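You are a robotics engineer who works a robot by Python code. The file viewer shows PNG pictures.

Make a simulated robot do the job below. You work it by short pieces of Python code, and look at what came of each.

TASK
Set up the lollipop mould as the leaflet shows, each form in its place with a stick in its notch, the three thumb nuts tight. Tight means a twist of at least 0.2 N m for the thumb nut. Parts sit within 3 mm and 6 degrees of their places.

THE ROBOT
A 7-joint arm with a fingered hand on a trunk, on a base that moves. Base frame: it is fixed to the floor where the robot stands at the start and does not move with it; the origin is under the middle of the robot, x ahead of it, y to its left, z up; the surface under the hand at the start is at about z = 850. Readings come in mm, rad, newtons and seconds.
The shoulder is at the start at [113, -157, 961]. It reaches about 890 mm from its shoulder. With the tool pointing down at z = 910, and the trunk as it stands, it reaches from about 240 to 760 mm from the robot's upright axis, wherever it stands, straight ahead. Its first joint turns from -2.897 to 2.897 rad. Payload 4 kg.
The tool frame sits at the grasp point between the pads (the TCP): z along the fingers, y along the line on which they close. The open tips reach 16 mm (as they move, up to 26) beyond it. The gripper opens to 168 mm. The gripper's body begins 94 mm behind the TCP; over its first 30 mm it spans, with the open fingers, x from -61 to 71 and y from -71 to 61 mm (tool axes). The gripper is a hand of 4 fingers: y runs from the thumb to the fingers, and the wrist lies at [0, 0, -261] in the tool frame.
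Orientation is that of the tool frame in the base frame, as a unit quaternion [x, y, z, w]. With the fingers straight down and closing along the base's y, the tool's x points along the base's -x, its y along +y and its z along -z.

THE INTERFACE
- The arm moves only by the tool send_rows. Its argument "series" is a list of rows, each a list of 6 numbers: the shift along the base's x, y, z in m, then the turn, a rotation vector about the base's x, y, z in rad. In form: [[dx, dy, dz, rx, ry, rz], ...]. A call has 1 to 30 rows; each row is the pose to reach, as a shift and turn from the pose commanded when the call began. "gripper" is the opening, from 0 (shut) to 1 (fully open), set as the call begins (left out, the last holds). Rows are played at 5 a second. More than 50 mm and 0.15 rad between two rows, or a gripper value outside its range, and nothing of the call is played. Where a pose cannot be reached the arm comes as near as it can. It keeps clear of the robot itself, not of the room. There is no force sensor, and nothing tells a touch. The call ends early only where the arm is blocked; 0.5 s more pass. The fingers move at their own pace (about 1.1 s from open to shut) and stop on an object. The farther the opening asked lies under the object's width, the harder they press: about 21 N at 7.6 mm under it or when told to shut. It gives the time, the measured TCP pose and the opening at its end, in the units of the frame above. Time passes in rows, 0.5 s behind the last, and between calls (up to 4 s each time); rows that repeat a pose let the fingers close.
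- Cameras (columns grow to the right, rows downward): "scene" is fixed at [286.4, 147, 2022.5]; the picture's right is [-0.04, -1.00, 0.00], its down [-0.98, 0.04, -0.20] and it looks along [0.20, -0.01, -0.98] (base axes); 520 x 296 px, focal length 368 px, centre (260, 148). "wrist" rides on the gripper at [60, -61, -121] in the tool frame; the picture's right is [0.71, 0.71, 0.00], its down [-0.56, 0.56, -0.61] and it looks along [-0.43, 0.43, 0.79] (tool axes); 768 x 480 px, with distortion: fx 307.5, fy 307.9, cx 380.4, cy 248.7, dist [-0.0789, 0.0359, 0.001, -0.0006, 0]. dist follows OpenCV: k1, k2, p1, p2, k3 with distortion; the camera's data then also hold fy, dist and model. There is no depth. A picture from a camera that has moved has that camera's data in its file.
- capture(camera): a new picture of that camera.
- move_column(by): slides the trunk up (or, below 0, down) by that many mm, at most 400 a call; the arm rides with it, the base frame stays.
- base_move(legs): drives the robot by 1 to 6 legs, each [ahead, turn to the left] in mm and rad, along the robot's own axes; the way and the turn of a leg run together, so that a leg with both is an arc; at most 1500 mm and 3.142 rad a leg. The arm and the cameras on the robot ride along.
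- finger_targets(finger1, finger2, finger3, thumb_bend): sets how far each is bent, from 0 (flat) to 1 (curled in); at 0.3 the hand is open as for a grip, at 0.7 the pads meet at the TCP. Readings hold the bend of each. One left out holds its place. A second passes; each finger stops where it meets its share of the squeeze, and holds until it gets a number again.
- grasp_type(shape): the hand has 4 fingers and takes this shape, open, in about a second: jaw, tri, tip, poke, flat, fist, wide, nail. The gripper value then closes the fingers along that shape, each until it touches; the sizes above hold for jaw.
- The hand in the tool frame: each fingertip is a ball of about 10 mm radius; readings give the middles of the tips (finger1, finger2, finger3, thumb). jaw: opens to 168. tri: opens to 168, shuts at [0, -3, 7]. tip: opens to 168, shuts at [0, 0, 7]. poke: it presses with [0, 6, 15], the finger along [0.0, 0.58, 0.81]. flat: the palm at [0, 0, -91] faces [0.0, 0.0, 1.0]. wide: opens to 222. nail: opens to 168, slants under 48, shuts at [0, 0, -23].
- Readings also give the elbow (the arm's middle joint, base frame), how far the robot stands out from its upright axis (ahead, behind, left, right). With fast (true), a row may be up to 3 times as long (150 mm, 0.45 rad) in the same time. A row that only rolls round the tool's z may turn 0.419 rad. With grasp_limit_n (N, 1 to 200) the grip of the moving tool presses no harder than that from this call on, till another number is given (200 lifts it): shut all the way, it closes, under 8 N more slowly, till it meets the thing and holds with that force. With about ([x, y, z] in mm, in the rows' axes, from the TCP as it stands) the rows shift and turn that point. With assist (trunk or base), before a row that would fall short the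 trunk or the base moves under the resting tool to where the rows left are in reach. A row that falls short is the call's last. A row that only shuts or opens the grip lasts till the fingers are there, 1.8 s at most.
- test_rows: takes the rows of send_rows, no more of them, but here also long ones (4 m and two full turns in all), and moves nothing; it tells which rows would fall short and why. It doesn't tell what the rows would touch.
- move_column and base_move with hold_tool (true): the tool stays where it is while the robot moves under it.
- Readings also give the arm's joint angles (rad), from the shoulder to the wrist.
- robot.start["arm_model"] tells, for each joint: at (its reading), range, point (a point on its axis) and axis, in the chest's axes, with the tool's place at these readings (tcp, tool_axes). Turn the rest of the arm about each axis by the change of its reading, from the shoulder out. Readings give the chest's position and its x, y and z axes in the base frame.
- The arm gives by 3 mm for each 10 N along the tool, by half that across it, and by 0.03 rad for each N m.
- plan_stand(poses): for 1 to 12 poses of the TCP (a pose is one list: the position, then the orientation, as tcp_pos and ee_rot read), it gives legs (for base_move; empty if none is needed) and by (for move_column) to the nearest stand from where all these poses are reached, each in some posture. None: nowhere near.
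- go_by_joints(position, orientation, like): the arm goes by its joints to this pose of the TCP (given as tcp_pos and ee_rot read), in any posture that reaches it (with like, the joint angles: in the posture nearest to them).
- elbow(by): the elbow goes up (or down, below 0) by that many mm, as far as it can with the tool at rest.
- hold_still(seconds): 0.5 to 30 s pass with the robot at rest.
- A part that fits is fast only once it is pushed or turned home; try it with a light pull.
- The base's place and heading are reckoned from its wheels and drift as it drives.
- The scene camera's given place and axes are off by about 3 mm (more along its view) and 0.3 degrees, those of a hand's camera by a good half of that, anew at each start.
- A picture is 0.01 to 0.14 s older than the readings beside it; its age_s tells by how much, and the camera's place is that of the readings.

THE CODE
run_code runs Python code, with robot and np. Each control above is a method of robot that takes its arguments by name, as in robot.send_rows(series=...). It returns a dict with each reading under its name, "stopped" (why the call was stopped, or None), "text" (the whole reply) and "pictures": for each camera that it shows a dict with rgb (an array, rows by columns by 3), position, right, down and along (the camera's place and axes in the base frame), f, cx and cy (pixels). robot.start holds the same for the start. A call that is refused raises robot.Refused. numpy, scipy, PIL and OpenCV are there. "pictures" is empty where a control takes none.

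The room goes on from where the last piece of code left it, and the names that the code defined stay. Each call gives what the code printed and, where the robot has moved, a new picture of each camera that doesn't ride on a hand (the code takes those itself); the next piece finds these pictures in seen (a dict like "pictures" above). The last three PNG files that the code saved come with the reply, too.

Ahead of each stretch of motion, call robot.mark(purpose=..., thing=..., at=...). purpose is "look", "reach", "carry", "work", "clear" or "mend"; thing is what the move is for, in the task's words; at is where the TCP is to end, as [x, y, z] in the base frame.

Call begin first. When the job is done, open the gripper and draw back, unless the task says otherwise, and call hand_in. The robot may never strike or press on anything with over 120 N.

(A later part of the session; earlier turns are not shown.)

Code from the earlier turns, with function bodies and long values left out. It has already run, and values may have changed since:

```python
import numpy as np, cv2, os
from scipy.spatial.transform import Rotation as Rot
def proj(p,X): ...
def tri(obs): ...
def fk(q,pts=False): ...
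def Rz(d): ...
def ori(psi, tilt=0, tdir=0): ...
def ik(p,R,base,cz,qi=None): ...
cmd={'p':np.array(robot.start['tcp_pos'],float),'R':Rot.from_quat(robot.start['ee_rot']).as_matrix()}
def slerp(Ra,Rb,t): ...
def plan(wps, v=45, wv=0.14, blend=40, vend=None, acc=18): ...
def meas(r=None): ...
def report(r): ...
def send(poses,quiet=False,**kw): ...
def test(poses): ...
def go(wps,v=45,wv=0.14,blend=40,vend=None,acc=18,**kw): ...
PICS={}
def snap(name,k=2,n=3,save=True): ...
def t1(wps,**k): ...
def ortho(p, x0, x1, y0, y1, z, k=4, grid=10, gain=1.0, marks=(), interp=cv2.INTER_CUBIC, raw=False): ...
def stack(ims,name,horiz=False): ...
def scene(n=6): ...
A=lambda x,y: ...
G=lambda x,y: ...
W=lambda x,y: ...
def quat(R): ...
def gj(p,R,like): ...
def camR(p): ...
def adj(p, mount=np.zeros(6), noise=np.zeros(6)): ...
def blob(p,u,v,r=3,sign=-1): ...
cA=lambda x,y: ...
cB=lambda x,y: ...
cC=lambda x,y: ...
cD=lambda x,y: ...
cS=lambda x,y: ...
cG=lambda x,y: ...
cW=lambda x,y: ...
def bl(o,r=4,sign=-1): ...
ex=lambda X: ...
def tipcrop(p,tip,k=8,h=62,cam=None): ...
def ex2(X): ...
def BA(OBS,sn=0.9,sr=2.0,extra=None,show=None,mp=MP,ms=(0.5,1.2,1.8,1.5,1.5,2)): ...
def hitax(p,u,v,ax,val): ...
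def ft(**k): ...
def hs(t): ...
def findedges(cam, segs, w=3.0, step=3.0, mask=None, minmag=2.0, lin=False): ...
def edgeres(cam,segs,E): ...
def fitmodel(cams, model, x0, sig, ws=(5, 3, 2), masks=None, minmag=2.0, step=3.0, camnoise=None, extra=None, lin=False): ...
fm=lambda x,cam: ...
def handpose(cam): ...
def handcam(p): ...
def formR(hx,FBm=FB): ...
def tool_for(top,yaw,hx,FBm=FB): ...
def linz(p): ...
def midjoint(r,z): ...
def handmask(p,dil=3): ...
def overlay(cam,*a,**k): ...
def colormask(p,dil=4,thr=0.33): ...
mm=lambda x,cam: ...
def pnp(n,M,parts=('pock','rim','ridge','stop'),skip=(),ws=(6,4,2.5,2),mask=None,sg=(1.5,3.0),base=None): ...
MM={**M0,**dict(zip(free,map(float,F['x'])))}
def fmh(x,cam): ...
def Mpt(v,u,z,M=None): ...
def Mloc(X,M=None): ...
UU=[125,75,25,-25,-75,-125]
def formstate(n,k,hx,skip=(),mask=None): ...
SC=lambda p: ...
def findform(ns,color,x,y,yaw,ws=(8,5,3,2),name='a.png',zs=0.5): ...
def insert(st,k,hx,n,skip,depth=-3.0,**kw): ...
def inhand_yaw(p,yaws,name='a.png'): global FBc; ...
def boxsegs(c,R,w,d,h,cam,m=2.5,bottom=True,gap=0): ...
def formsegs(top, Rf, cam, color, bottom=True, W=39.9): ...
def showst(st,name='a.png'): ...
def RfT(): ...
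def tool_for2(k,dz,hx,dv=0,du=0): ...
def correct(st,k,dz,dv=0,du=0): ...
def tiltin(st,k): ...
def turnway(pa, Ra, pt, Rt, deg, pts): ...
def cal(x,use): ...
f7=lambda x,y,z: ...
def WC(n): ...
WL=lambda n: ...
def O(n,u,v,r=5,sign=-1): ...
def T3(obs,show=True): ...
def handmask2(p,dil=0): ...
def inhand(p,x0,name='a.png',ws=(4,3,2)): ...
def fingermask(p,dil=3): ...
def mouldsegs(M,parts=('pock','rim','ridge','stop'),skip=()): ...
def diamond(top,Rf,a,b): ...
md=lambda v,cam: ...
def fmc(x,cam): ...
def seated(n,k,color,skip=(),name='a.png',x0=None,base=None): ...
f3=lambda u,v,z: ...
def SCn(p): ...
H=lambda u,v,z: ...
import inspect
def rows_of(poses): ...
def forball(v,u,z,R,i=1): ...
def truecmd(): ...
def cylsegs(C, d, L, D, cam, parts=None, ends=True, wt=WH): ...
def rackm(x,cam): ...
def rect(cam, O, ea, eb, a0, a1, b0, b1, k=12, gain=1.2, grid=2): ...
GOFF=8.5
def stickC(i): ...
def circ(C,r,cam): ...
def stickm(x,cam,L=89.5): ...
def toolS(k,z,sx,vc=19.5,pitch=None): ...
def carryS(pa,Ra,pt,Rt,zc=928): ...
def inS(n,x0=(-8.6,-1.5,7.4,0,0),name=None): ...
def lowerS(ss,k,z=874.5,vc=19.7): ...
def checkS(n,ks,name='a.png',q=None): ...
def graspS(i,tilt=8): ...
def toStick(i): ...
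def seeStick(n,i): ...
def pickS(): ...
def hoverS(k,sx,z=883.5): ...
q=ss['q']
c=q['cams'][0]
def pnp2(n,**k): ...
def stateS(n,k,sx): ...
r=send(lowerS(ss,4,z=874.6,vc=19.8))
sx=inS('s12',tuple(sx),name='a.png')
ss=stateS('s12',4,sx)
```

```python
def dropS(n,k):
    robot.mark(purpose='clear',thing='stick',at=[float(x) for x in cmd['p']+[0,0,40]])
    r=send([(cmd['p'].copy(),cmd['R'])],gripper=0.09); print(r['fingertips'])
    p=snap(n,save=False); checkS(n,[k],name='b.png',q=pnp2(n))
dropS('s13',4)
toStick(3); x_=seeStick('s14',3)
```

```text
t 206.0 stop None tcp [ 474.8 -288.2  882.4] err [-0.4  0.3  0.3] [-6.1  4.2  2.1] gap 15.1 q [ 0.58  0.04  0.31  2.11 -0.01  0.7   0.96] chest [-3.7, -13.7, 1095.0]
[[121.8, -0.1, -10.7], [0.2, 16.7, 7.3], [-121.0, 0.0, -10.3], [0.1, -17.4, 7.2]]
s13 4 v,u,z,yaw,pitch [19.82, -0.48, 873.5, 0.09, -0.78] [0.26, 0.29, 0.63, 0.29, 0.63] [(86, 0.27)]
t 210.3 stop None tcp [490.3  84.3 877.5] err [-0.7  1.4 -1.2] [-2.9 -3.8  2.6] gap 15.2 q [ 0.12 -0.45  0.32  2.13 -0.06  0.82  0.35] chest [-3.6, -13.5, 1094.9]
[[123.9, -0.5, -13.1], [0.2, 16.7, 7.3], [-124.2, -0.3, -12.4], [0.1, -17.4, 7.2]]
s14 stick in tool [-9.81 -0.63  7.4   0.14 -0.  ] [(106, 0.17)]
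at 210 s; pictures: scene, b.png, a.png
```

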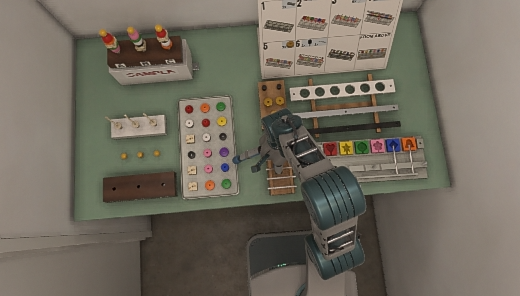

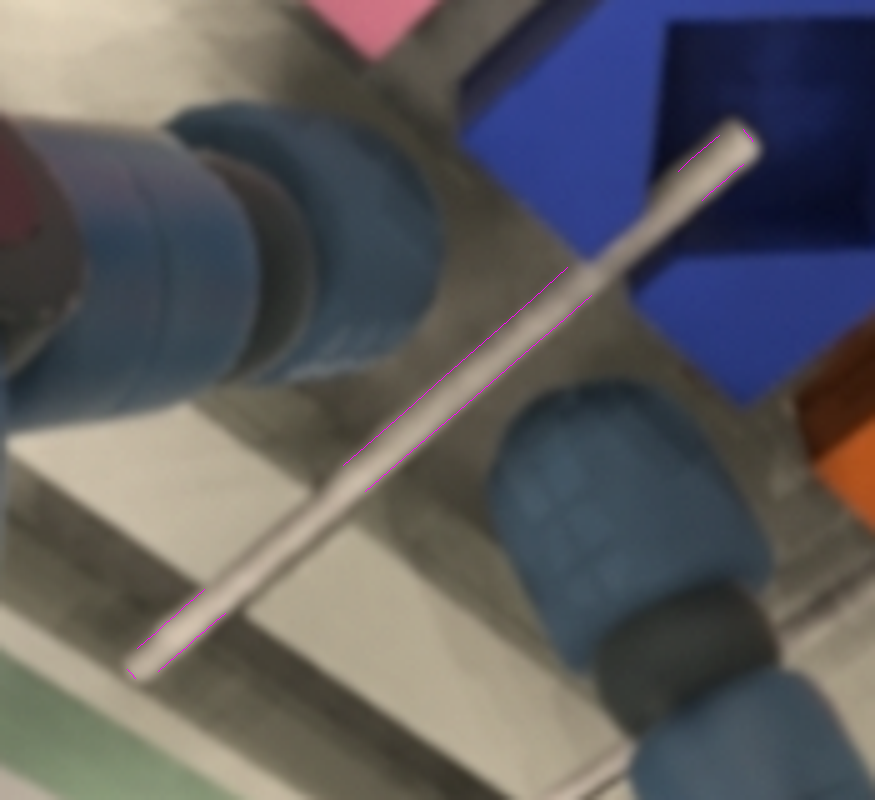

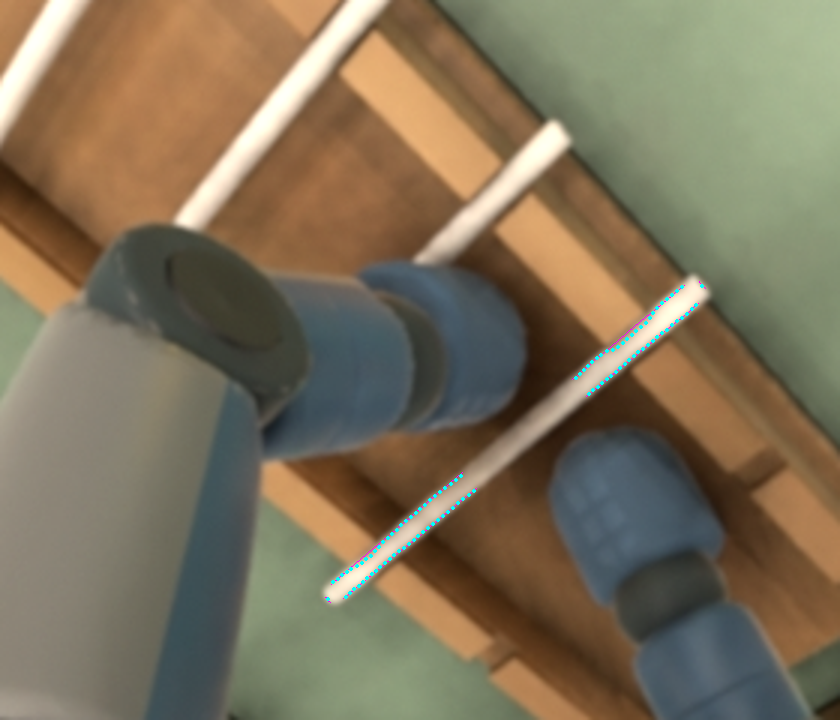

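```python
OFFM=np.array([1.35,-0.2,0.3]); YAWM=0.4
def doS(i,k,tag):
    global sx,ss
    r=pickS(); T=np.array(r['fingertips']); x_=seeStick(tag+'a',i)
    assert 16<np.linalg.norm(T[1]-T[3])<23 and abs(x_[1])<2.5
    sx=np.array([x_[0]+0.1,(T[1,1]+T[3,1])/2*0.5+x_[1]*0.5,7.6,x_[3],0])
    hoverS(k,sx)
    p=snap(tag+'b',save=False); sx=inS(tag+'b',tuple(sx),name='a.png'); ss=stateS(tag+'b',k,sx)
    assert abs(ss['L'][1]-UU[k])<2.5 and abs(ss['L'][0]-19.8)<2.5 and abs(ss['L'][2]-883.5)<2 and abs(sx[3])<2
    r=send(lowerS(ss,k,z=874.6,vc=19.7))
    p=snap(tag+'c',save=False); sx=inS(tag+'c',tuple(sx),name='a.png'); ss=stateS(tag+'c',k,sx)
doS(3,3,'t3')
```

```text
t 211.4 stop None tcp [490.4  84.2 877.8] err [-0.6  1.3 -0.9] [-1.5 -2.4  2.5] gap 0.4 q [ 0.12 -0.45  0.31  2.13 -0.06  0.82  0.35] chest [-3.6, -13.6, 1094.9]
[[119.6, -0.3, -10.0], [-0.2, 9.0, 6.9], [-121.7, 0.1, -10.4], [0.8, -10.2, 6.3]] [0.08, 0.7, 0.07, 0.71]
t3a stick in tool [-9.93  0.23  7.4   0.22  0.  ] [(106, 0.17)]
20 every row is in reach stud clearance 8.6
t 215.9 stop None tcp [ 476.5 -238.1  890.7] err [ 1.4  0.9 -0.4] [-0.1  2.2  0.7] gap 0.2 q [ 0.52  0.    0.21  2.22 -0.02  0.7   1.06] chest [-3.5, -13.7, 1094.9]
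[[97.5, -1.1, 4.8], [-0.2, 9.0, 6.9], [-109.1, -0.7, 0.5], [0.7, -9.4, 5.8]]
t3b stick in hand [-9.88  0.69  7.34  0.27  0.16] [(106, 0.12)]
t3b [(275, 0.18)] hand-cmd [1.67 0.28 0.58] [-1.  -0.3  6. ] | ends v -24.82 65.18 at ridge [0.0, -0.36, 883.57] at notch [50.0, -0.45, 884.75]
t 217.0 stop None tcp [ 475.6 -239.   881.5] err [ 1.  -0.4 -0.1] [-0.1  2.2 -1.1] gap 0.2 q [ 0.52  0.    0.24  2.22 -0.01  0.66  1.06] chest [-3.6, -13.7, 1094.9]
t3c stick in hand [-10.     0.89   7.39  -0.2    0.53] [(89, 0.21)]
t3c [(279, 0.17)] hand-cmd [ 1.14  0.2  -0.08] [-0.3  0.4  3.4] | ends v -25.96 64.04 at ridge [0.0, -0.35, 873.58] at notch [50.0, -0.07, 874.4]
at 217 s; pictures: scene, a.png
```

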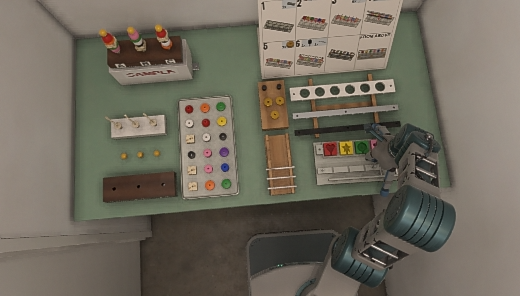

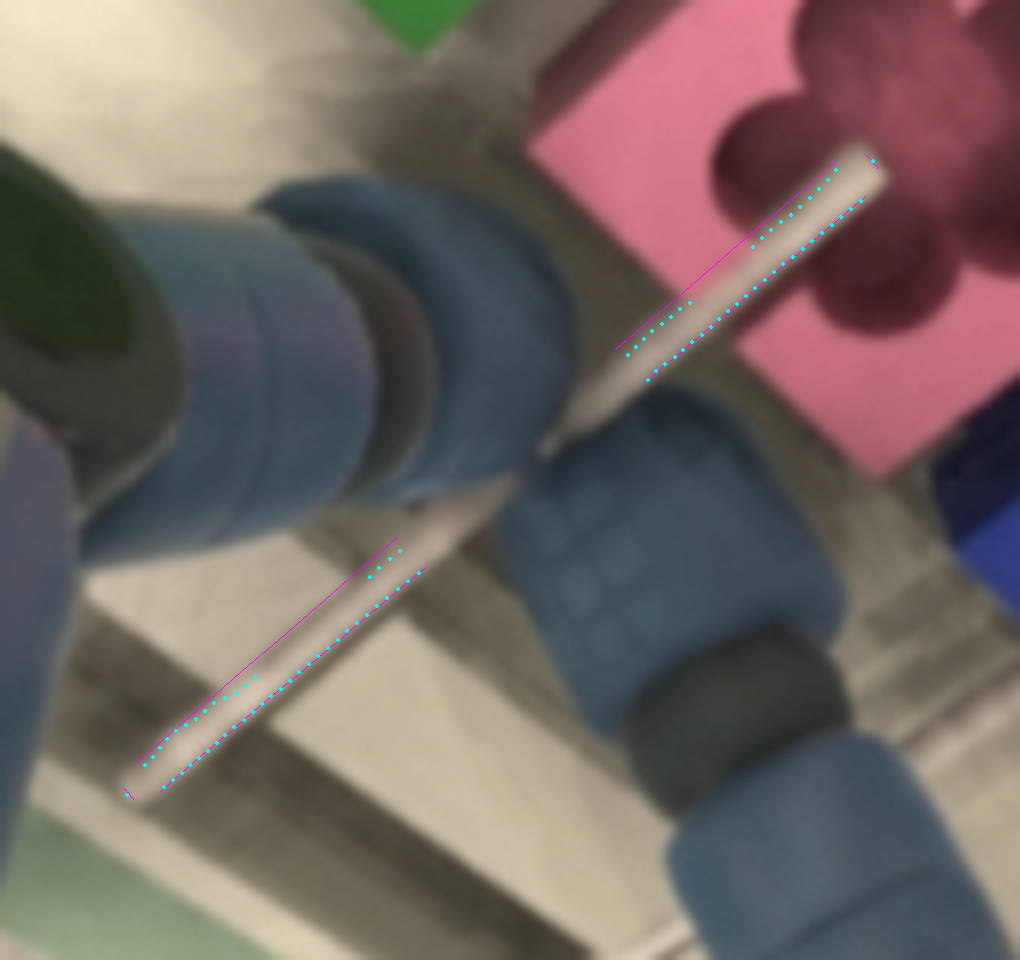

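```python
def studclear(poses,pts):
    d=1e9
    for i in range(len(poses)-1):
        for t in (0,0.33,0.66):
            p_=poses[i][0]*(1-t)+poses[i+1][0]*t; R_=slerp(poses[i][1],poses[i+1][1],t)
            for a in pts:
                X=p_+R_@np.array(a,float)
                for u in(158.5,0,-158.5): d=min(d,np.hypot(max(0,np.linalg.norm(X[:2]-Mpt(0,u,0)[:2])-3),max(0,X[2]-905))-10.5)
    return d
def toStick(i,dry=False):
    pg,Rg=graspS(i); pa,Ra=cmd['p'].copy(),cmd['R'].copy(); zc=925
    w=[(pa+[0,0,22],Ra),(np.r_[pa[:2]+0.1*(pg-pa)[:2],zc],slerp(Ra,Rg,0.04)),(np.r_[pa[:2]+0.95*(pg-pa)[:2],zc],slerp(Ra,Rg,1.0)),(pg+[0,0,26],Rg),(pg,Rg)]
    poses=plan(w,v=42,wv=0.14,blend=20,vend=4); t=test(poses)
    d=studclear([(pa,Ra)]+poses,[(124,0,-12),(-124,0,-12),(0,17,7),(0,-17,7),(0,35,-14),(0,-35,-14),(105,0,-26),(-105,0,-26)]); print(len(poses),t.split('\n')[0],'stud clearance',round(d,1))
    if dry: return
    assert t.startswith('every') and d>2.5
    robot.mark(purpose='reach',thing='stick',at=[float(x) for x in pg])
    r=send(poses); print(r['fingertips'])
dropS('t3d',3)
toStick(2); x_=seeStick('t2',2)
```

```text
t 218.3 stop None tcp [ 475.6 -238.9  881.7] err [ 1.  -0.3  0.1] [-0.1  2.2 -1.1] gap 14.3 q [ 0.52  0.    0.24  2.22 -0.01  0.66  1.06] chest [-3.7, -13.7, 1094.9]
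[[122.1, -0.2, -12.6], [-0.2, 17.3, 7.3], [-120.5, -0.1, -9.7], [0.4, -16.6, 7.6]]
t3d 3 v,u,z,yaw,pitch [19.27, -0.5, 873.07, 0.13, -0.95] [0.27, 0.29, 0.63, 0.29, 0.64] [(86, 0.25)]
20 every row is in reach stud clearance 5.2
t 222.8 stop None tcp [459.9  82.4 878.5] err [-1.1  0.6 -0.2] [-1.5  0.5  3.9] gap 14.2 q [ 0.12 -0.48  0.23  2.25 -0.06  0.78  0.38] chest [-3.7, -13.6, 1095.0]
[[124.2, 0.1, -13.4], [-0.2, 17.3, 7.3], [-123.7, -0.4, -13.3], [0.4, -16.6, 7.6]]
t2 stick in tool [-8.82 -1.09  7.4   0.27 -0.  ] [(106, 0.13)]
at 223 s; pictures: scene, b.png, a.png
```

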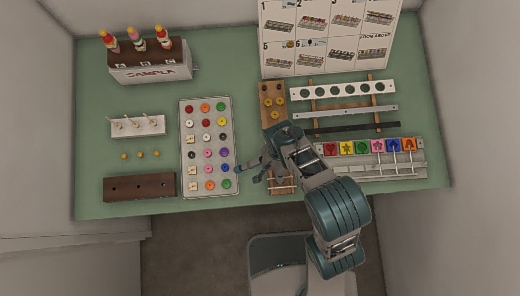

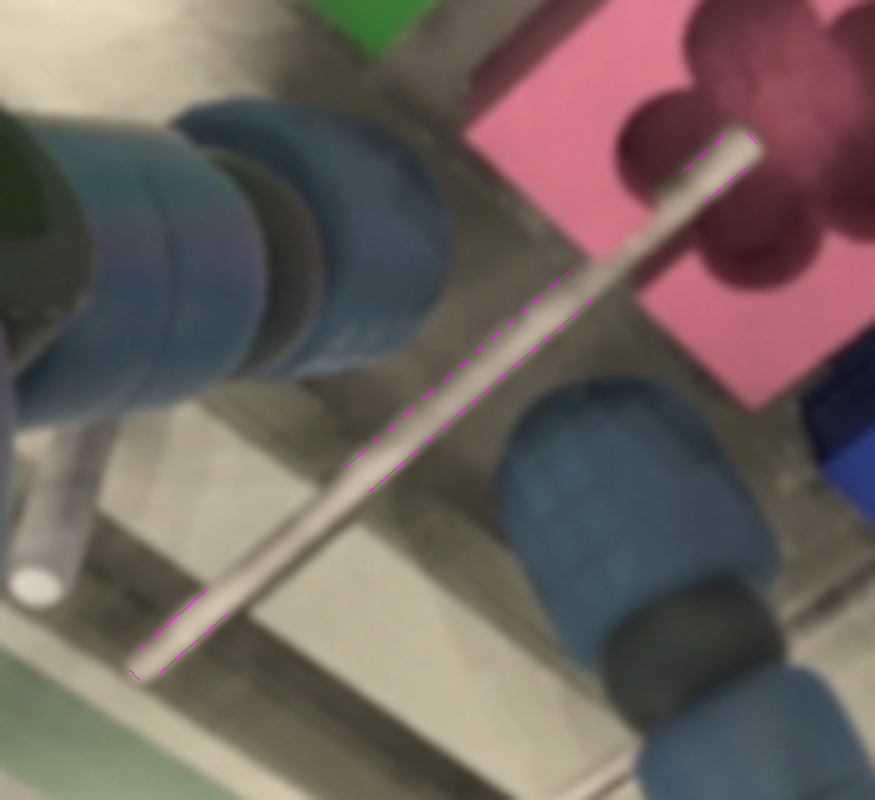

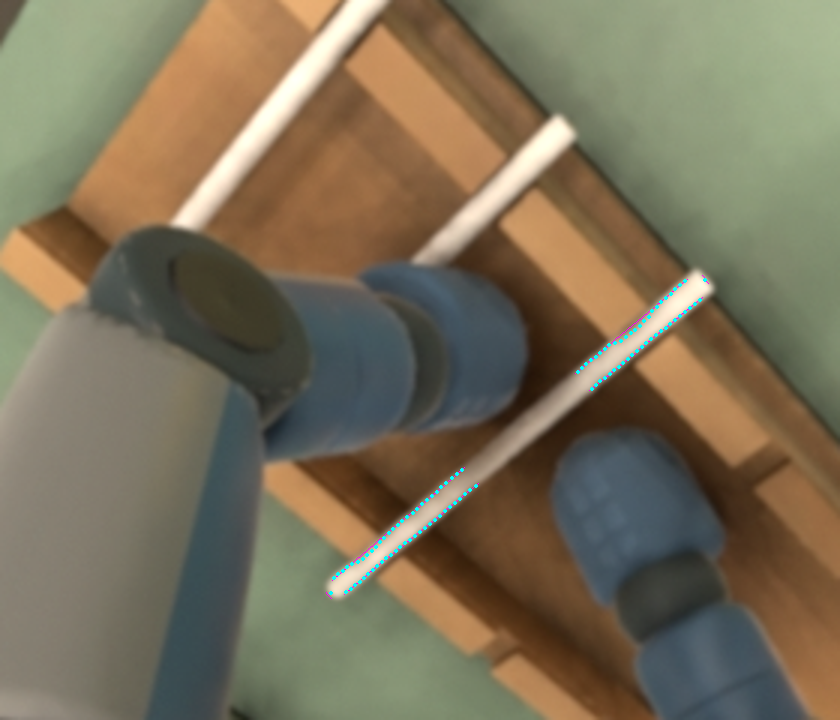

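```python
def hoverS(k,sx,z=883.5):
    pt,Rt=toolS(k,z,sx,vc=19.9); Rt=Rz(-YAWM)@Rt; pt=Mpt(19.9,UU[k],z)-Rz(YAWM)@Rt@sx[:3]-OFFM
    pa,Ra=cmd['p'].copy(),cmd['R'].copy(); zc=930
    w=[(pa+[0,0,30],Ra),(np.r_[pa[:2]+0.04*(pt-pa)[:2],zc],slerp(Ra,Rt,0.02)),(np.r_[pa[:2]+0.9*(pt-pa)[:2],zc],slerp(Ra,Rt,0.99)),(pt+[0,0,16],Rt),(pt,Rt)]
    poses=plan(w,v=42,wv=0.14,blend=18,vend=6,acc=6)
    d=studclear([(pa,Ra)]+poses,[(s*a,0,b) for s in(1,-1) for a,b in((97,5),(110,-2),(122,-11))]+[(-54,0,-1),(36,0,-1),(0,10,6),(0,-10,6),(0,30,-15),(0,-30,-15)])
    t=test(poses); print(len(poses),t.split('\n')[0],'stud clearance',round(d,1))
    assert t.startswith('every') and d>2.5
    robot.mark(purpose='carry',thing='stick',at=[float(x) for x in pt-[0,0,9]])
    r=send(poses); print(r['fingertips'])
doS(2,2,'t2')
```

```text
t 223.9 stop None tcp [460.1  82.4 878.4] err [-0.9  0.6 -0.3] [-1.5  0.5  3.9] gap 0.0 q [ 0.12 -0.48  0.23  2.25 -0.06  0.78  0.38] chest [-3.6, -13.6, 1094.9]
[[121.6, 0.1, -9.9], [0.2, 8.8, 7.0], [-119.7, 0.0, -9.9], [0.1, -9.5, 6.0]] [0.07, 0.7, 0.08, 0.71]
t2a stick in tool [-9.18 -0.04  7.4   0.25  0.  ] [(106, 0.13)]
20 every row is in reach stud clearance 10.6
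t 228.4 stop None tcp [ 474.  -190.1  890.9] err [ 0.4 -1.1 -0.1] [-4.1  0.2  6. ] gap 0.2 q [ 0.44 -0.02  0.14  2.31 -0.01  0.66  1.16] chest [-3.7, -13.6, 1094.5]
[[98.0, 0.5, 5.0], [0.2, 8.8, 7.0], [-97.5, 0.8, 4.6], [0.4, -8.9, 5.9]]
t2b stick in hand [-9.06  0.66  7.48  0.25 -0.03] [(106, 0.11)]
t2b [(175, 0.13)] hand-cmd [1.65 0.6  0.96] [-1.  -2.6  8.6] | ends v -24.75 65.25 at ridge [0.0, -0.12, 883.66] at notch [50.0, -0.04, 885.13]
t 229.6 stop None tcp [ 473.5 -188.3  881.5] err [0.4 0.7 0.1] [-4.1  0.2  7.7] gap 0.2 q [ 0.44 -0.02  0.17  2.33 -0.01  0.63  1.16] chest [-3.6, -13.7, 1094.5]
t2c stick in hand [-9.11  0.84  7.63 -0.28  0.26] [(91, 0.31)]
t2c [(182, 0.15)] hand-cmd [1.25 0.36 0.1 ] [-1.6  0.  10.6] | ends v -25.77 64.23 at ridge [0.0, -0.65, 873.19] at notch [50.0, -0.08, 874.27]
at 230 s; pictures: scene, a.png
```

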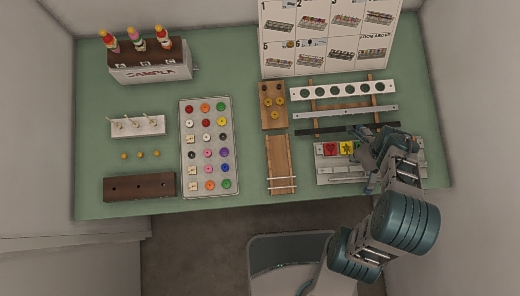

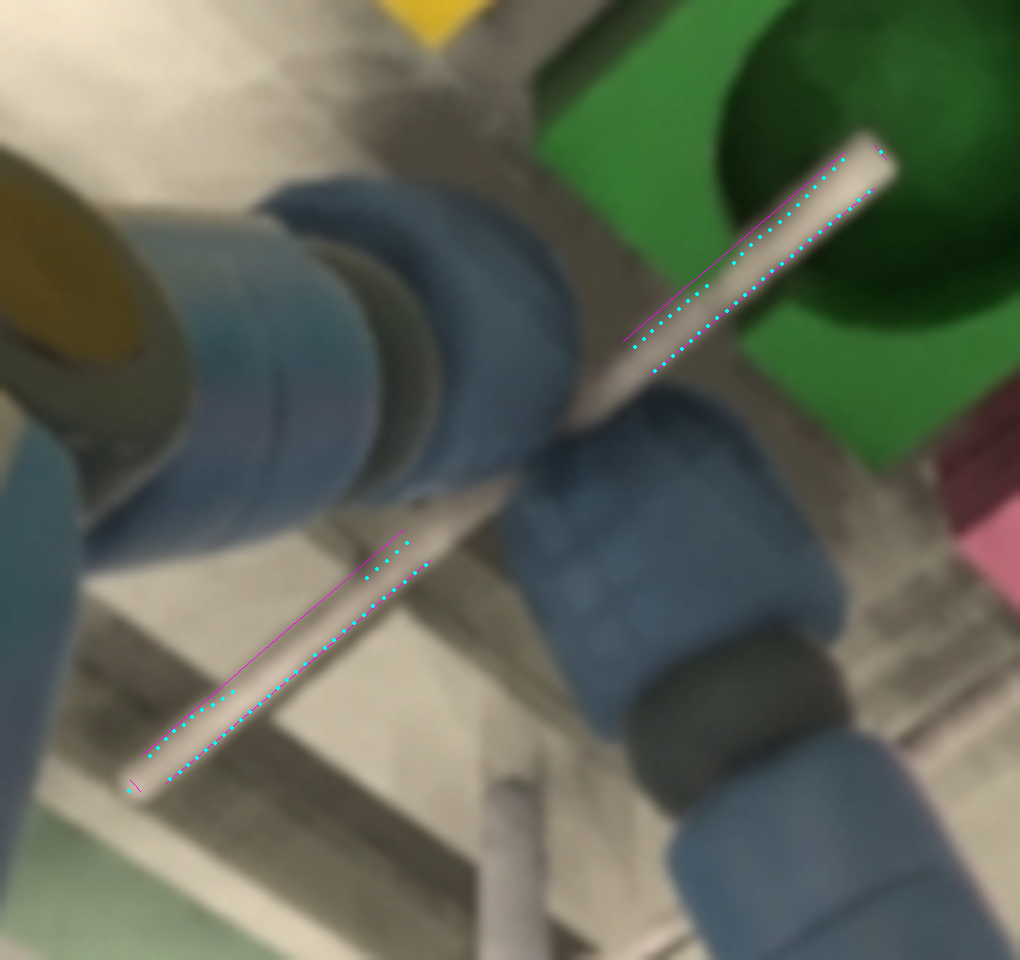

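```python
dropS('t2d',2)
toStick(1,dry=True)
pg,Rg=graspS(1); print(pg+Rg@[-124,0,-13],Mpt(0,158.5,905))
```

```text
t 230.9 stop None tcp [ 473.4 -188.2  881.6] err [0.3 0.8 0.2] [-4.1  0.2  7.7] gap 14.9 q [ 0.44 -0.02  0.17  2.33 -0.01  0.63  1.16] chest [-3.7, -13.7, 1094.5]
[[122.0, 0.1, -11.8], [-0.1, 17.3, 7.2], [-122.1, 0.1, -10.6], [0.2, -16.4, 6.8]]
t2d 2 v,u,z,yaw,pitch [19.18, -0.58, 873.12, 0.18, -1.0] [0.26, 0.29, 0.63, 0.29, 0.64] [(88, 0.35)]
20 every row is in reach stud clearance 0.9
[437.2853957  -43.14698304 891.53204869] [444.27116191 -56.01708719 905.        ]
at 231 s; pictures: scene, b.png
```

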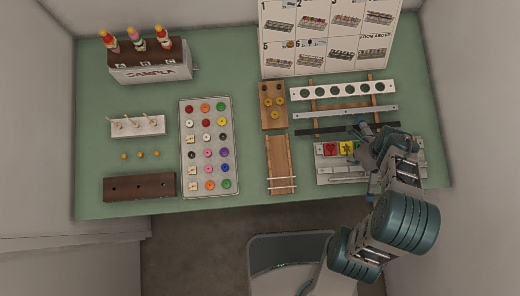

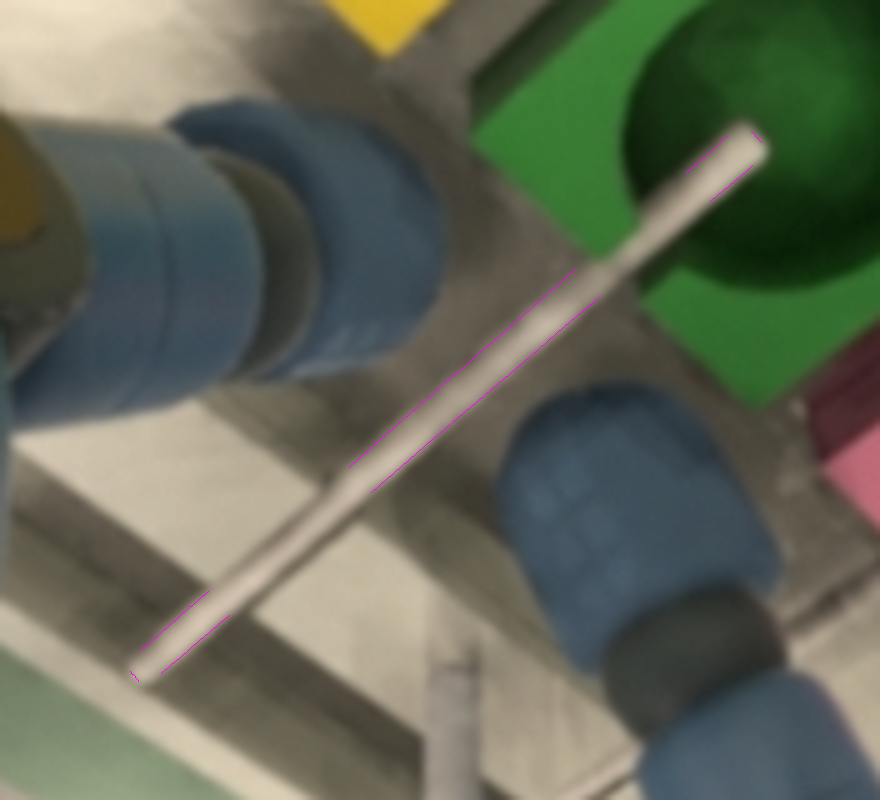

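```python
def seeStick(n,i):
    p=snap(n,save=False); c=linz(handcam(p))
    f=fitmodel([c],stickm,(-GOFF-0.5,-0.7,7.4,0,0),[3,3,0.01,5,0.01],ws=(4,3,2),masks=[fingermask(p,3)],step=2); print(n,'stick in tool',f['x'].round(2),f['rms'])
    overlay(c,stickm(f['x'],c),E=f['E'][0],box=(200,80,480,320),k=3,gain=1.3).save('a.png'); return f['x']
def stickm(x,cam,L=89.5):
    d=np.array([1,np.tan(np.radians(x[3])),np.tan(np.radians(x[4]))]); d/=np.linalg.norm(d)
    return cylsegs(np.array(x[:3]),d,L,3.5,cam,parts=[(-43,GOFF-14.5),(GOFF+11.5,43)])
GOFF=12.5
toStick(1); x_=seeStick('t1',1)
```

```text
20 every row is in reach stud clearance 3.4
t 235.3 stop None tcp [430.8  85.5 879.4] err [-0.1  0.8  0.7] [-4.1 -2.4  5.5] gap 14.8 q [ 0.11 -0.51  0.16  2.37 -0.06  0.74  0.42] chest [-3.7, -13.6, 1095.1]
[[123.2, 0.1, -12.2], [-0.1, 17.3, 7.2], [-123.8, 0.1, -12.7], [0.2, -16.4, 6.8]]
t1 stick in tool [-13.12  -0.79   7.4    0.36  -0.  ] [(102, 0.16)]
at 235 s; pictures: scene, a.png
```

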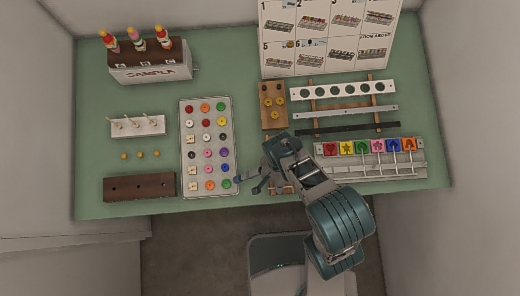

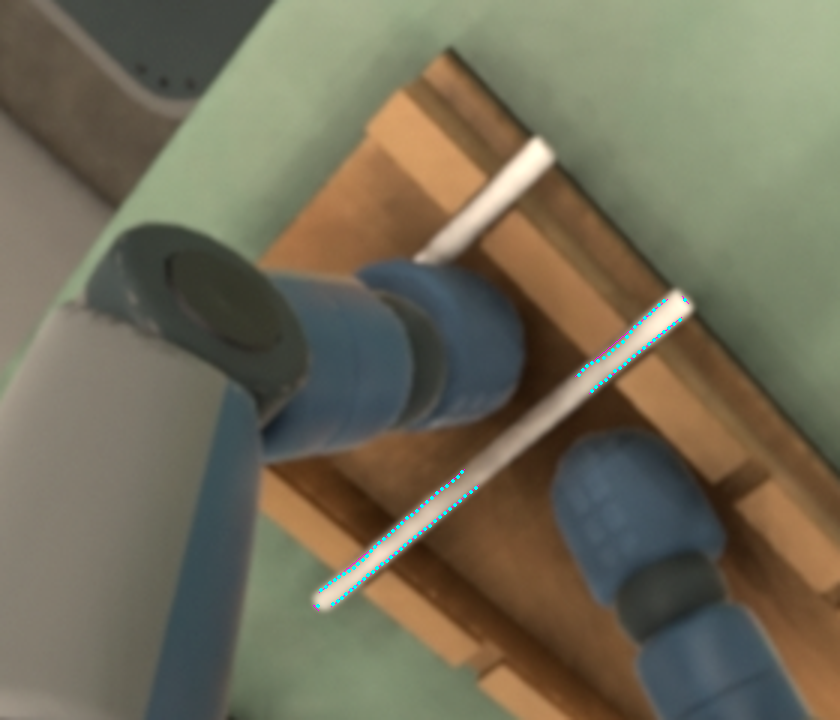

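```python
OFFM=np.array([1.5,0.2,0.5]); YAWM=0.45
doS(1,1,'t1')
```

```text
t 236.4 stop None tcp [430.8  85.5 879.3] err [-0.1  0.8  0.6] [-4.1 -2.3  6.9] gap 0.0 q [ 0.11 -0.51  0.16  2.37 -0.06  0.74  0.42] chest [-3.6, -13.6, 1095.1]
[[120.6, 0.1, -9.4], [-0.3, 8.5, 7.5], [-121.5, 0.5, -9.0], [-0.1, -9.6, 5.7]] [0.08, 0.7, 0.07, 0.71]
t1a stick in tool [-13.47   0.11   7.4    0.44   0.  ] [(102, 0.17)]
20 every row is in reach stud clearance 6.8
t 240.9 stop None tcp [ 476.5 -138.6  891.5] err [-0.6  0.7  0.6] [-0.1 -1.8  9.7] gap 0.0 q [ 0.35 -0.06  0.1   2.38 -0.01  0.64  1.28] chest [-3.8, -13.6, 1095.3]
[[97.9, -0.5, 5.3], [-0.3, 8.5, 7.5], [-108.8, 0.4, -1.8], [0.2, -9.4, 6.5]]
t1b stick in hand [-13.46   0.47   7.41   0.46   0.07] [(102, 0.13)]
t1b [(81, 0.09)] hand-cmd [ 0.03 -0.42 -0.11] [ 2.8 -0.8 10.2] | ends v -26.66 63.34 at ridge [0.0, -1.34, 882.59] at notch [50.0, -1.25, 883.88]
t 242.2 stop None tcp [ 478.6 -139.1  882.9] err [ 0.2 -1.1  0.4] [ 0.1 -1.8 -0.4] gap 0.0 q [ 0.35 -0.06  0.13  2.38 -0.01  0.61  1.29] chest [-3.7, -13.8, 1095.2]
t1c stick in hand [-13.81   1.54   7.56   0.07   0.2 ] [(91, 0.29)]
t1c [(82, 0.09)] hand-cmd [1.15 0.3  0.43] [ 2.4 -1.5  3.2] | ends v -24.51 65.49 at ridge [0.0, -0.27, 874.48] at notch [50.0, -0.27, 875.69]
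at 242 s; pictures: scene, a.png
```

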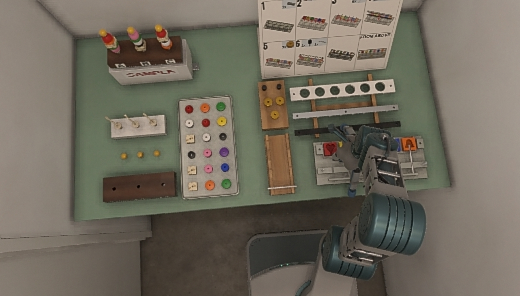

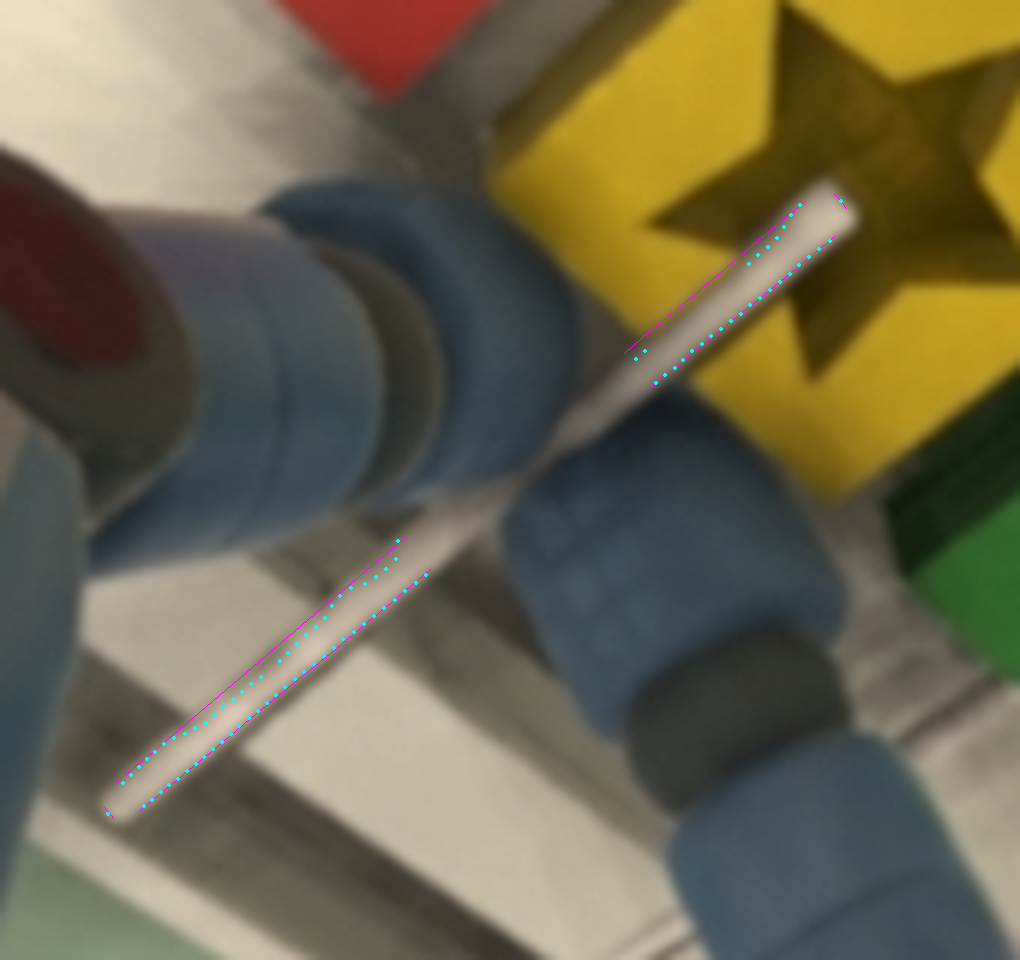

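```python
send([(cmd['p']+[-1.0,0,-0.5],cmd['R'])])
dropS('t1d',1)
GOFF=8.5
toStick(0,dry=True)
```

```text
t 242.5 stop None tcp [ 478.3 -137.7  881.9] err [ 0.9  0.3 -0.1] [ 0.  -1.8  1.6] gap 0.0 q [ 0.35 -0.06  0.12  2.38 -0.01  0.61  1.29] chest [-3.7, -13.7, 1095.2]
t 243.8 stop None tcp [ 478.4 -137.5  881.9] err [ 1.   0.5 -0.1] [ 0.  -1.8  1.6] gap 15.3 q [ 0.35 -0.06  0.12  2.38 -0.01  0.61  1.29] chest [-3.7, -13.7, 1095.2]
[[122.9, 0.1, -11.1], [-0.2, 17.2, 6.5], [-120.8, -0.5, -11.0], [-0.6, -16.7, 6.7]]
t1d 1 v,u,z,yaw,pitch [19.84, -0.56, 873.37, 0.19, -0.69] [0.28, 0.3, 0.65, 0.29, 0.62] [(84, 0.4)]
20 every row is in reach stud clearance 3.0
at 244 s; pictures: scene, b.png
```

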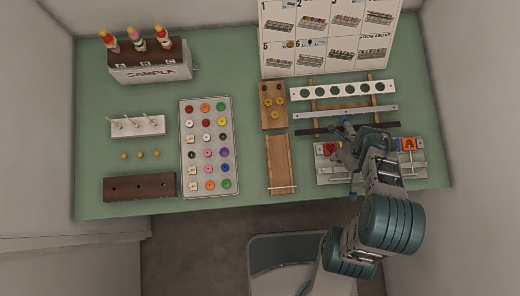

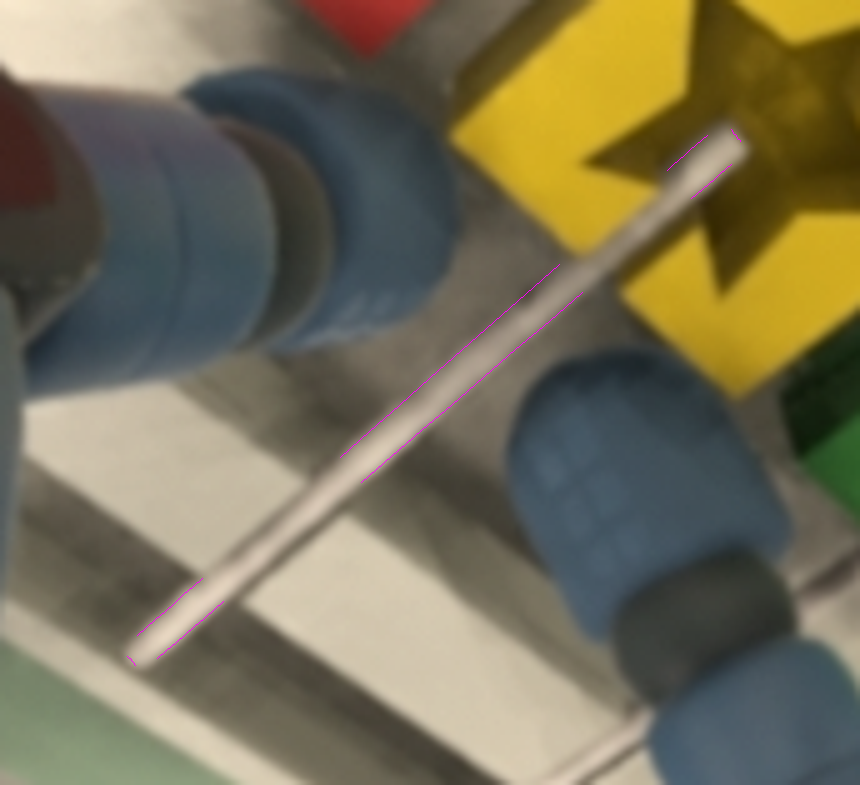

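```python
src=inspect.getsource(toStick).replace('zc=925','zc=931').replace('pa+[0,0,22]','pa+[0,0,28]'); exec(src)
toStick(0); x_=seeStick('t0',0)
```

```text
20 every row is in reach stud clearance 8.9
t 248.3 stop None tcp [401.3  80.9 879.5] err [0.3 1.3 0.8] [-4.7  0.5 -1.6] gap 15.3 q [ 0.12 -0.56  0.07  2.48 -0.07  0.72  0.46] chest [-3.7, -13.6, 1095.3]
[[124.1, -0.1, -11.7], [-0.2, 17.2, 6.5], [-122.9, -0.2, -11.6], [-0.6, -16.7, 6.7]]
t0 stick in tool [-8.92 -0.6   7.4   0.01 -0.  ] [(106, 0.14)]
at 248 s; pictures: scene, a.png
```

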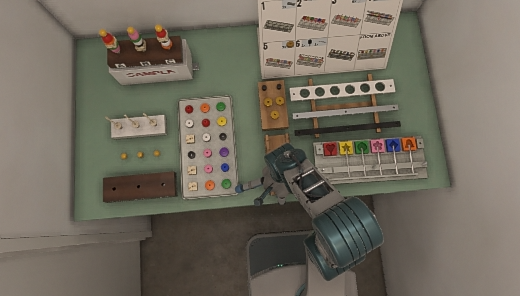

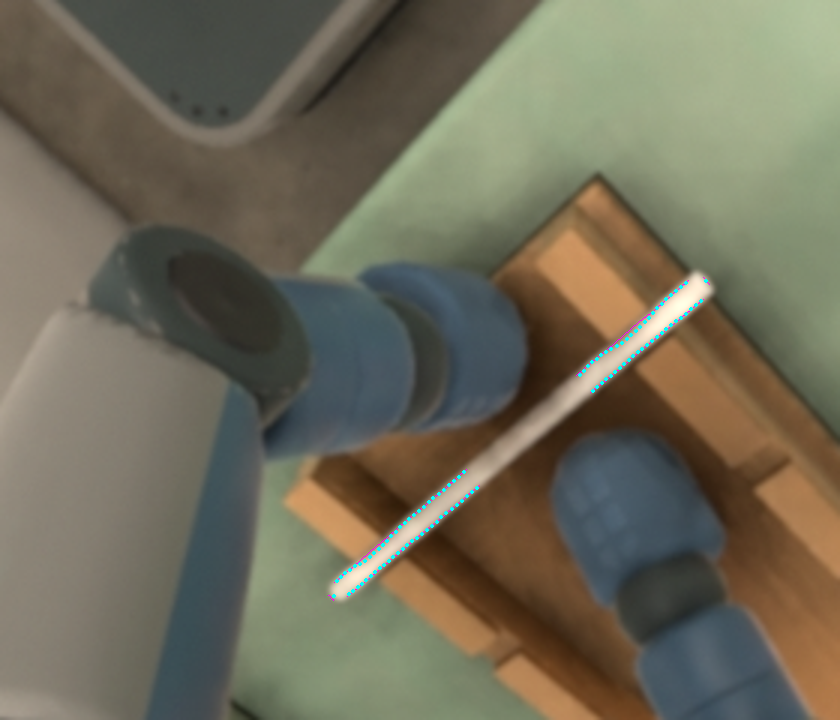

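```python
OFFM=np.array([1.0,0.0,0.3])
r=pickS(); T=np.array(r['fingertips']); x_=seeStick('t0a',0)
assert 16<np.linalg.norm(T[1]-T[3])<23 and abs(x_[1])<2.5
sx=np.array([x_[0]+0.1,x_[1]+0.3,7.5,x_[3],0])
hoverS(0,sx)
p=snap('t0b'); sx=inS('t0b',tuple(sx),name='a.png'); ss=stateS('t0b',0,sx)
q=ss['q']; overlay(q['cams'][0],mouldsegs(MM,('ridge','stop')),E=q['E'][0],box=(100,60,560,380),k=3,gain=1.2).save('a.png')
```

```text
t 249.4 stop None tcp [401.5  80.9 879.5] err [0.5 1.3 0.8] [-4.7  0.5 -1.6] gap 0.2 q [ 0.12 -0.56  0.07  2.48 -0.07  0.72  0.46] chest [-3.6, -13.6, 1095.3]
[[122.2, 0.1, -9.7], [0.1, 10.0, 6.4], [-122.2, -0.7, -10.6], [-0.4, -9.2, 5.5]] [0.07, 0.7, 0.06, 0.7]
t0a stick in tool [-8.86  0.31  7.4  -0.01 -0.  ] [(106, 0.19)]
20 every row is in reach stud clearance 10.6
t 253.8 stop None tcp [471.5 -87.6 890.7] err [-0.7  0.9 -0.2] [-0.2  0.2  7.6] gap 0.3 q [ 0.27 -0.11  0.05  2.44 -0.    0.63  1.42] chest [-3.4, -13.1, 1096.5]
[[96.9, 0.7, 6.1], [-0.8, 10.2, 7.5], [-104.7, -0.7, 2.2], [-0.4, -9.2, 5.5]]
t0b stick in hand [-8.94  0.82  7.56  0.2   0.13] [(106, 0.1)]
t0b [(71, 0.12)] hand-cmd [ 0.93  0.52 -0.19] [ 1.9 -0.4  7.6] | ends v -25.33 64.67 at ridge [0.0, 0.4, 882.46] at notch [50.0, 0.2, 883.68]
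at 254 s; pictures: scene, t0b.png, a.png
```

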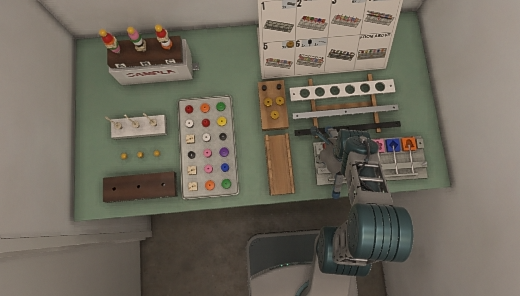

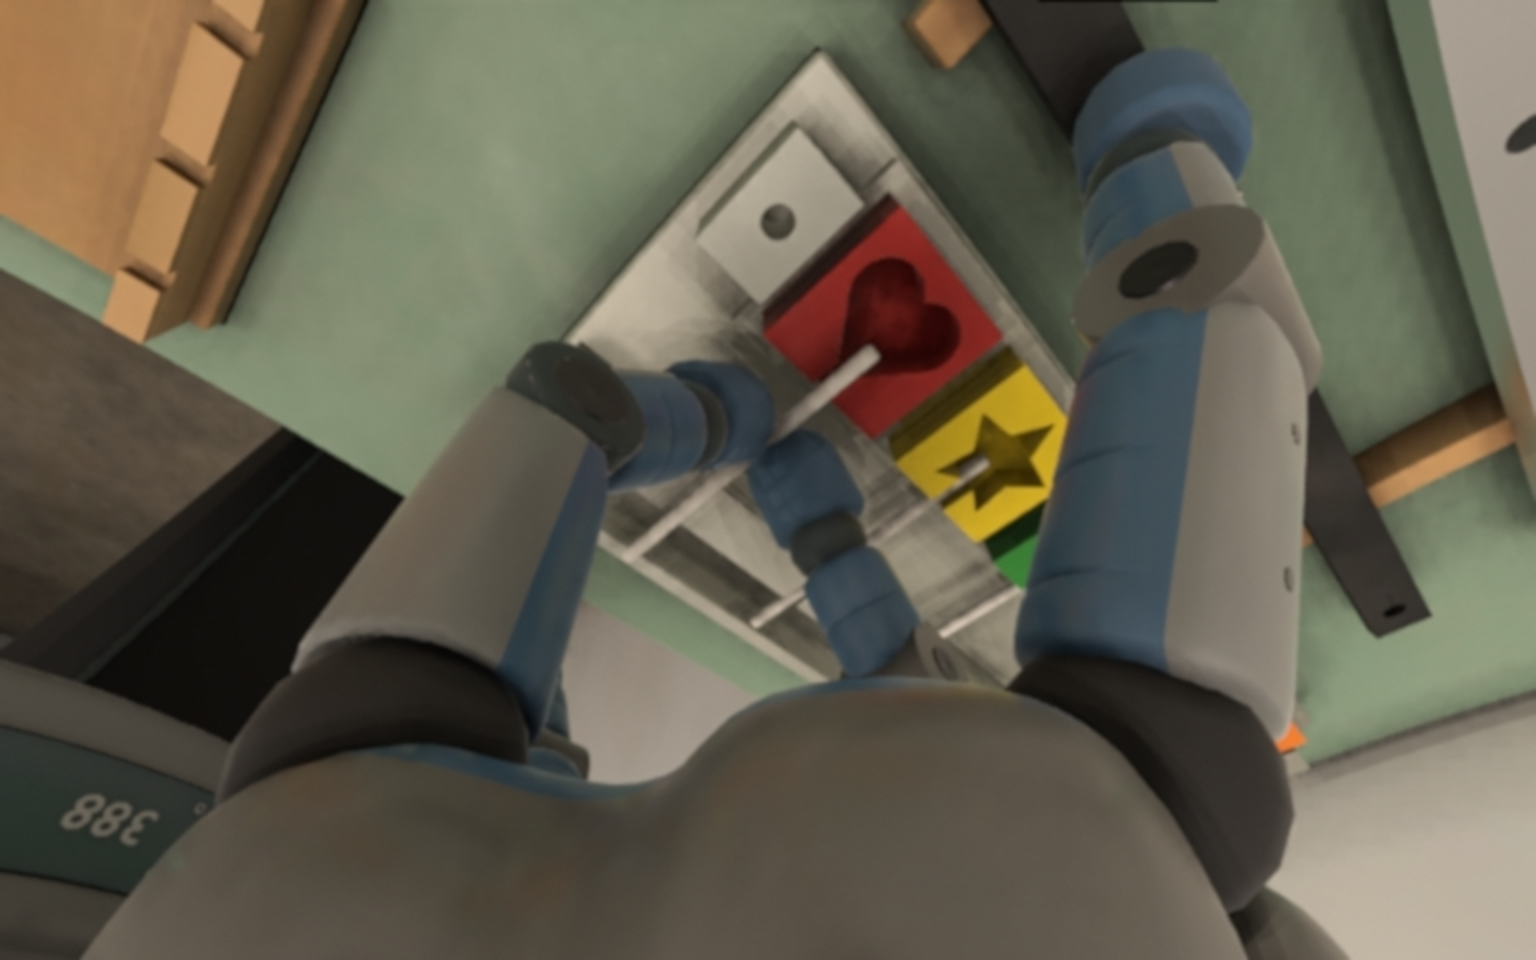

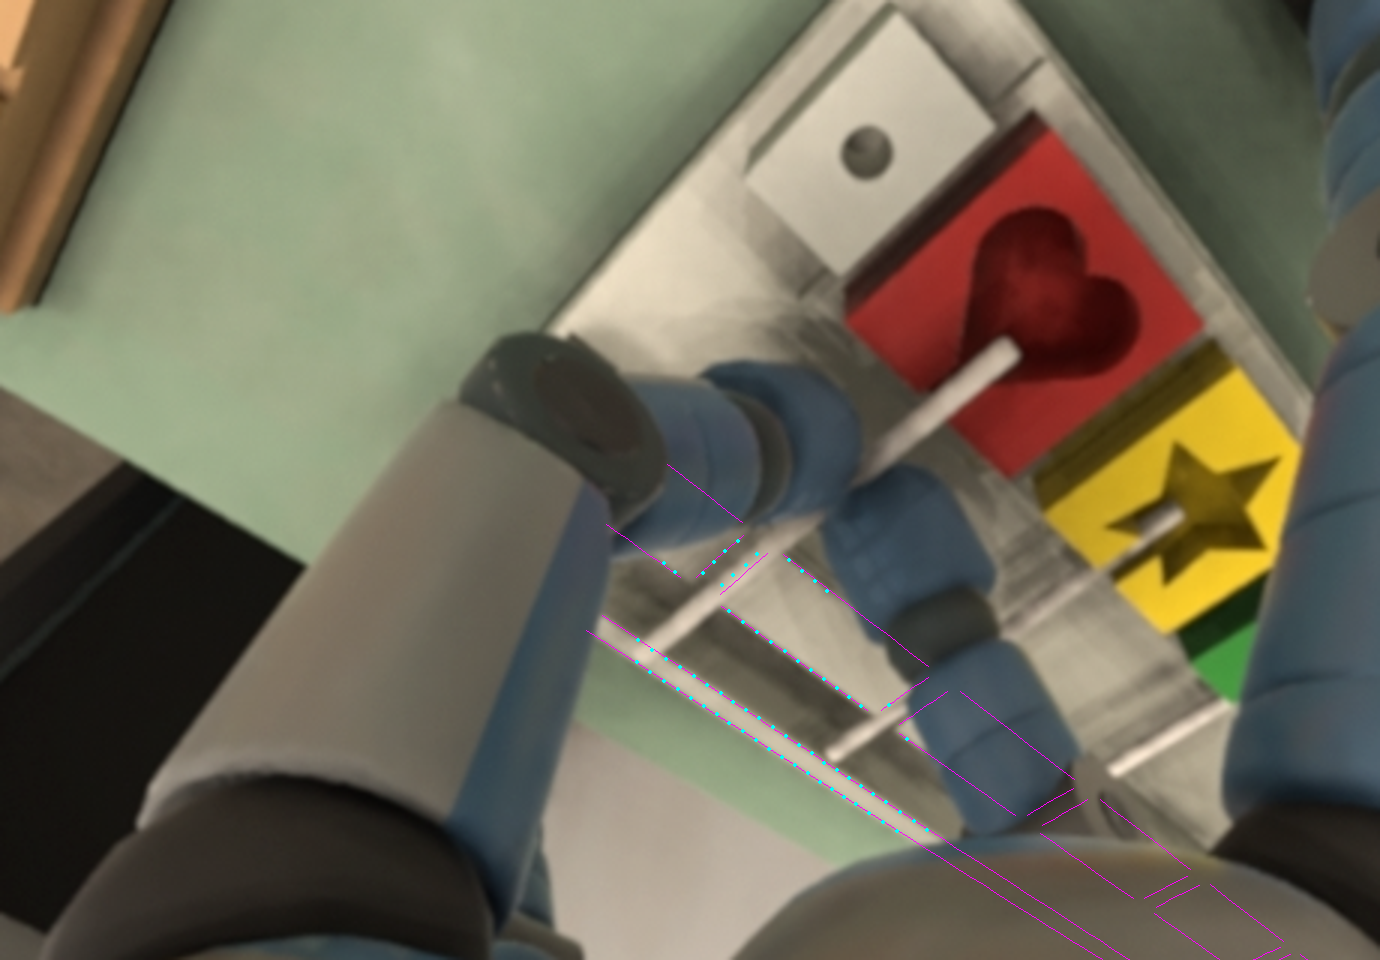

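```python
r=send(lowerS(ss,0,z=874.6,vc=19.7))
p=snap('t0c',save=False); sx=inS('t0c',tuple(sx),name='a.png'); ss=stateS('t0c',0,sx)
assert abs(ss['L'][0]-19.7)<1.2 and ss['L'][2]<875.8
dropS('t0d',0)
```

```text
t 254.9 stop None tcp [472.3 -87.5 883. ] err [0.1 1.3 0.4] [-0.2  0.2  5.5] gap 0.3 q [ 0.27 -0.11  0.08  2.45 -0.    0.59  1.42] chest [-3.4, -13.1, 1096.5]
t0c stick in hand [-8.96  0.91  7.63 -0.07  0.36] [(80, 0.18)]
t0c [(74, 0.07)] hand-cmd [ 0.95  0.69 -0.14] [ 1.1 -0.4  5.4] | ends v -25.3 64.7 at ridge [0.0, 0.05, 874.19] at notch [50.0, 0.18, 875.21]
t 256.2 stop None tcp [472.2 -87.5 883. ] err [-0.   1.3  0.4] [-0.2  0.2  5.5] gap 16.0 q [ 0.27 -0.11  0.08  2.45 -0.    0.59  1.42] chest [-3.5, -13.1, 1096.5]
[[122.2, -0.6, -10.6], [-0.1, 16.8, 7.3], [-122.9, 0.6, -12.4], [0.4, -16.6, 5.4]]
t0d 0 v,u,z,yaw,pitch [19.4, -0.31, 873.3, -0.04, -0.78] [0.26, 0.29, 0.63, 0.29, 0.64] [(84, 0.34)]
at 256 s; pictures: scene, a.png, b.png
```

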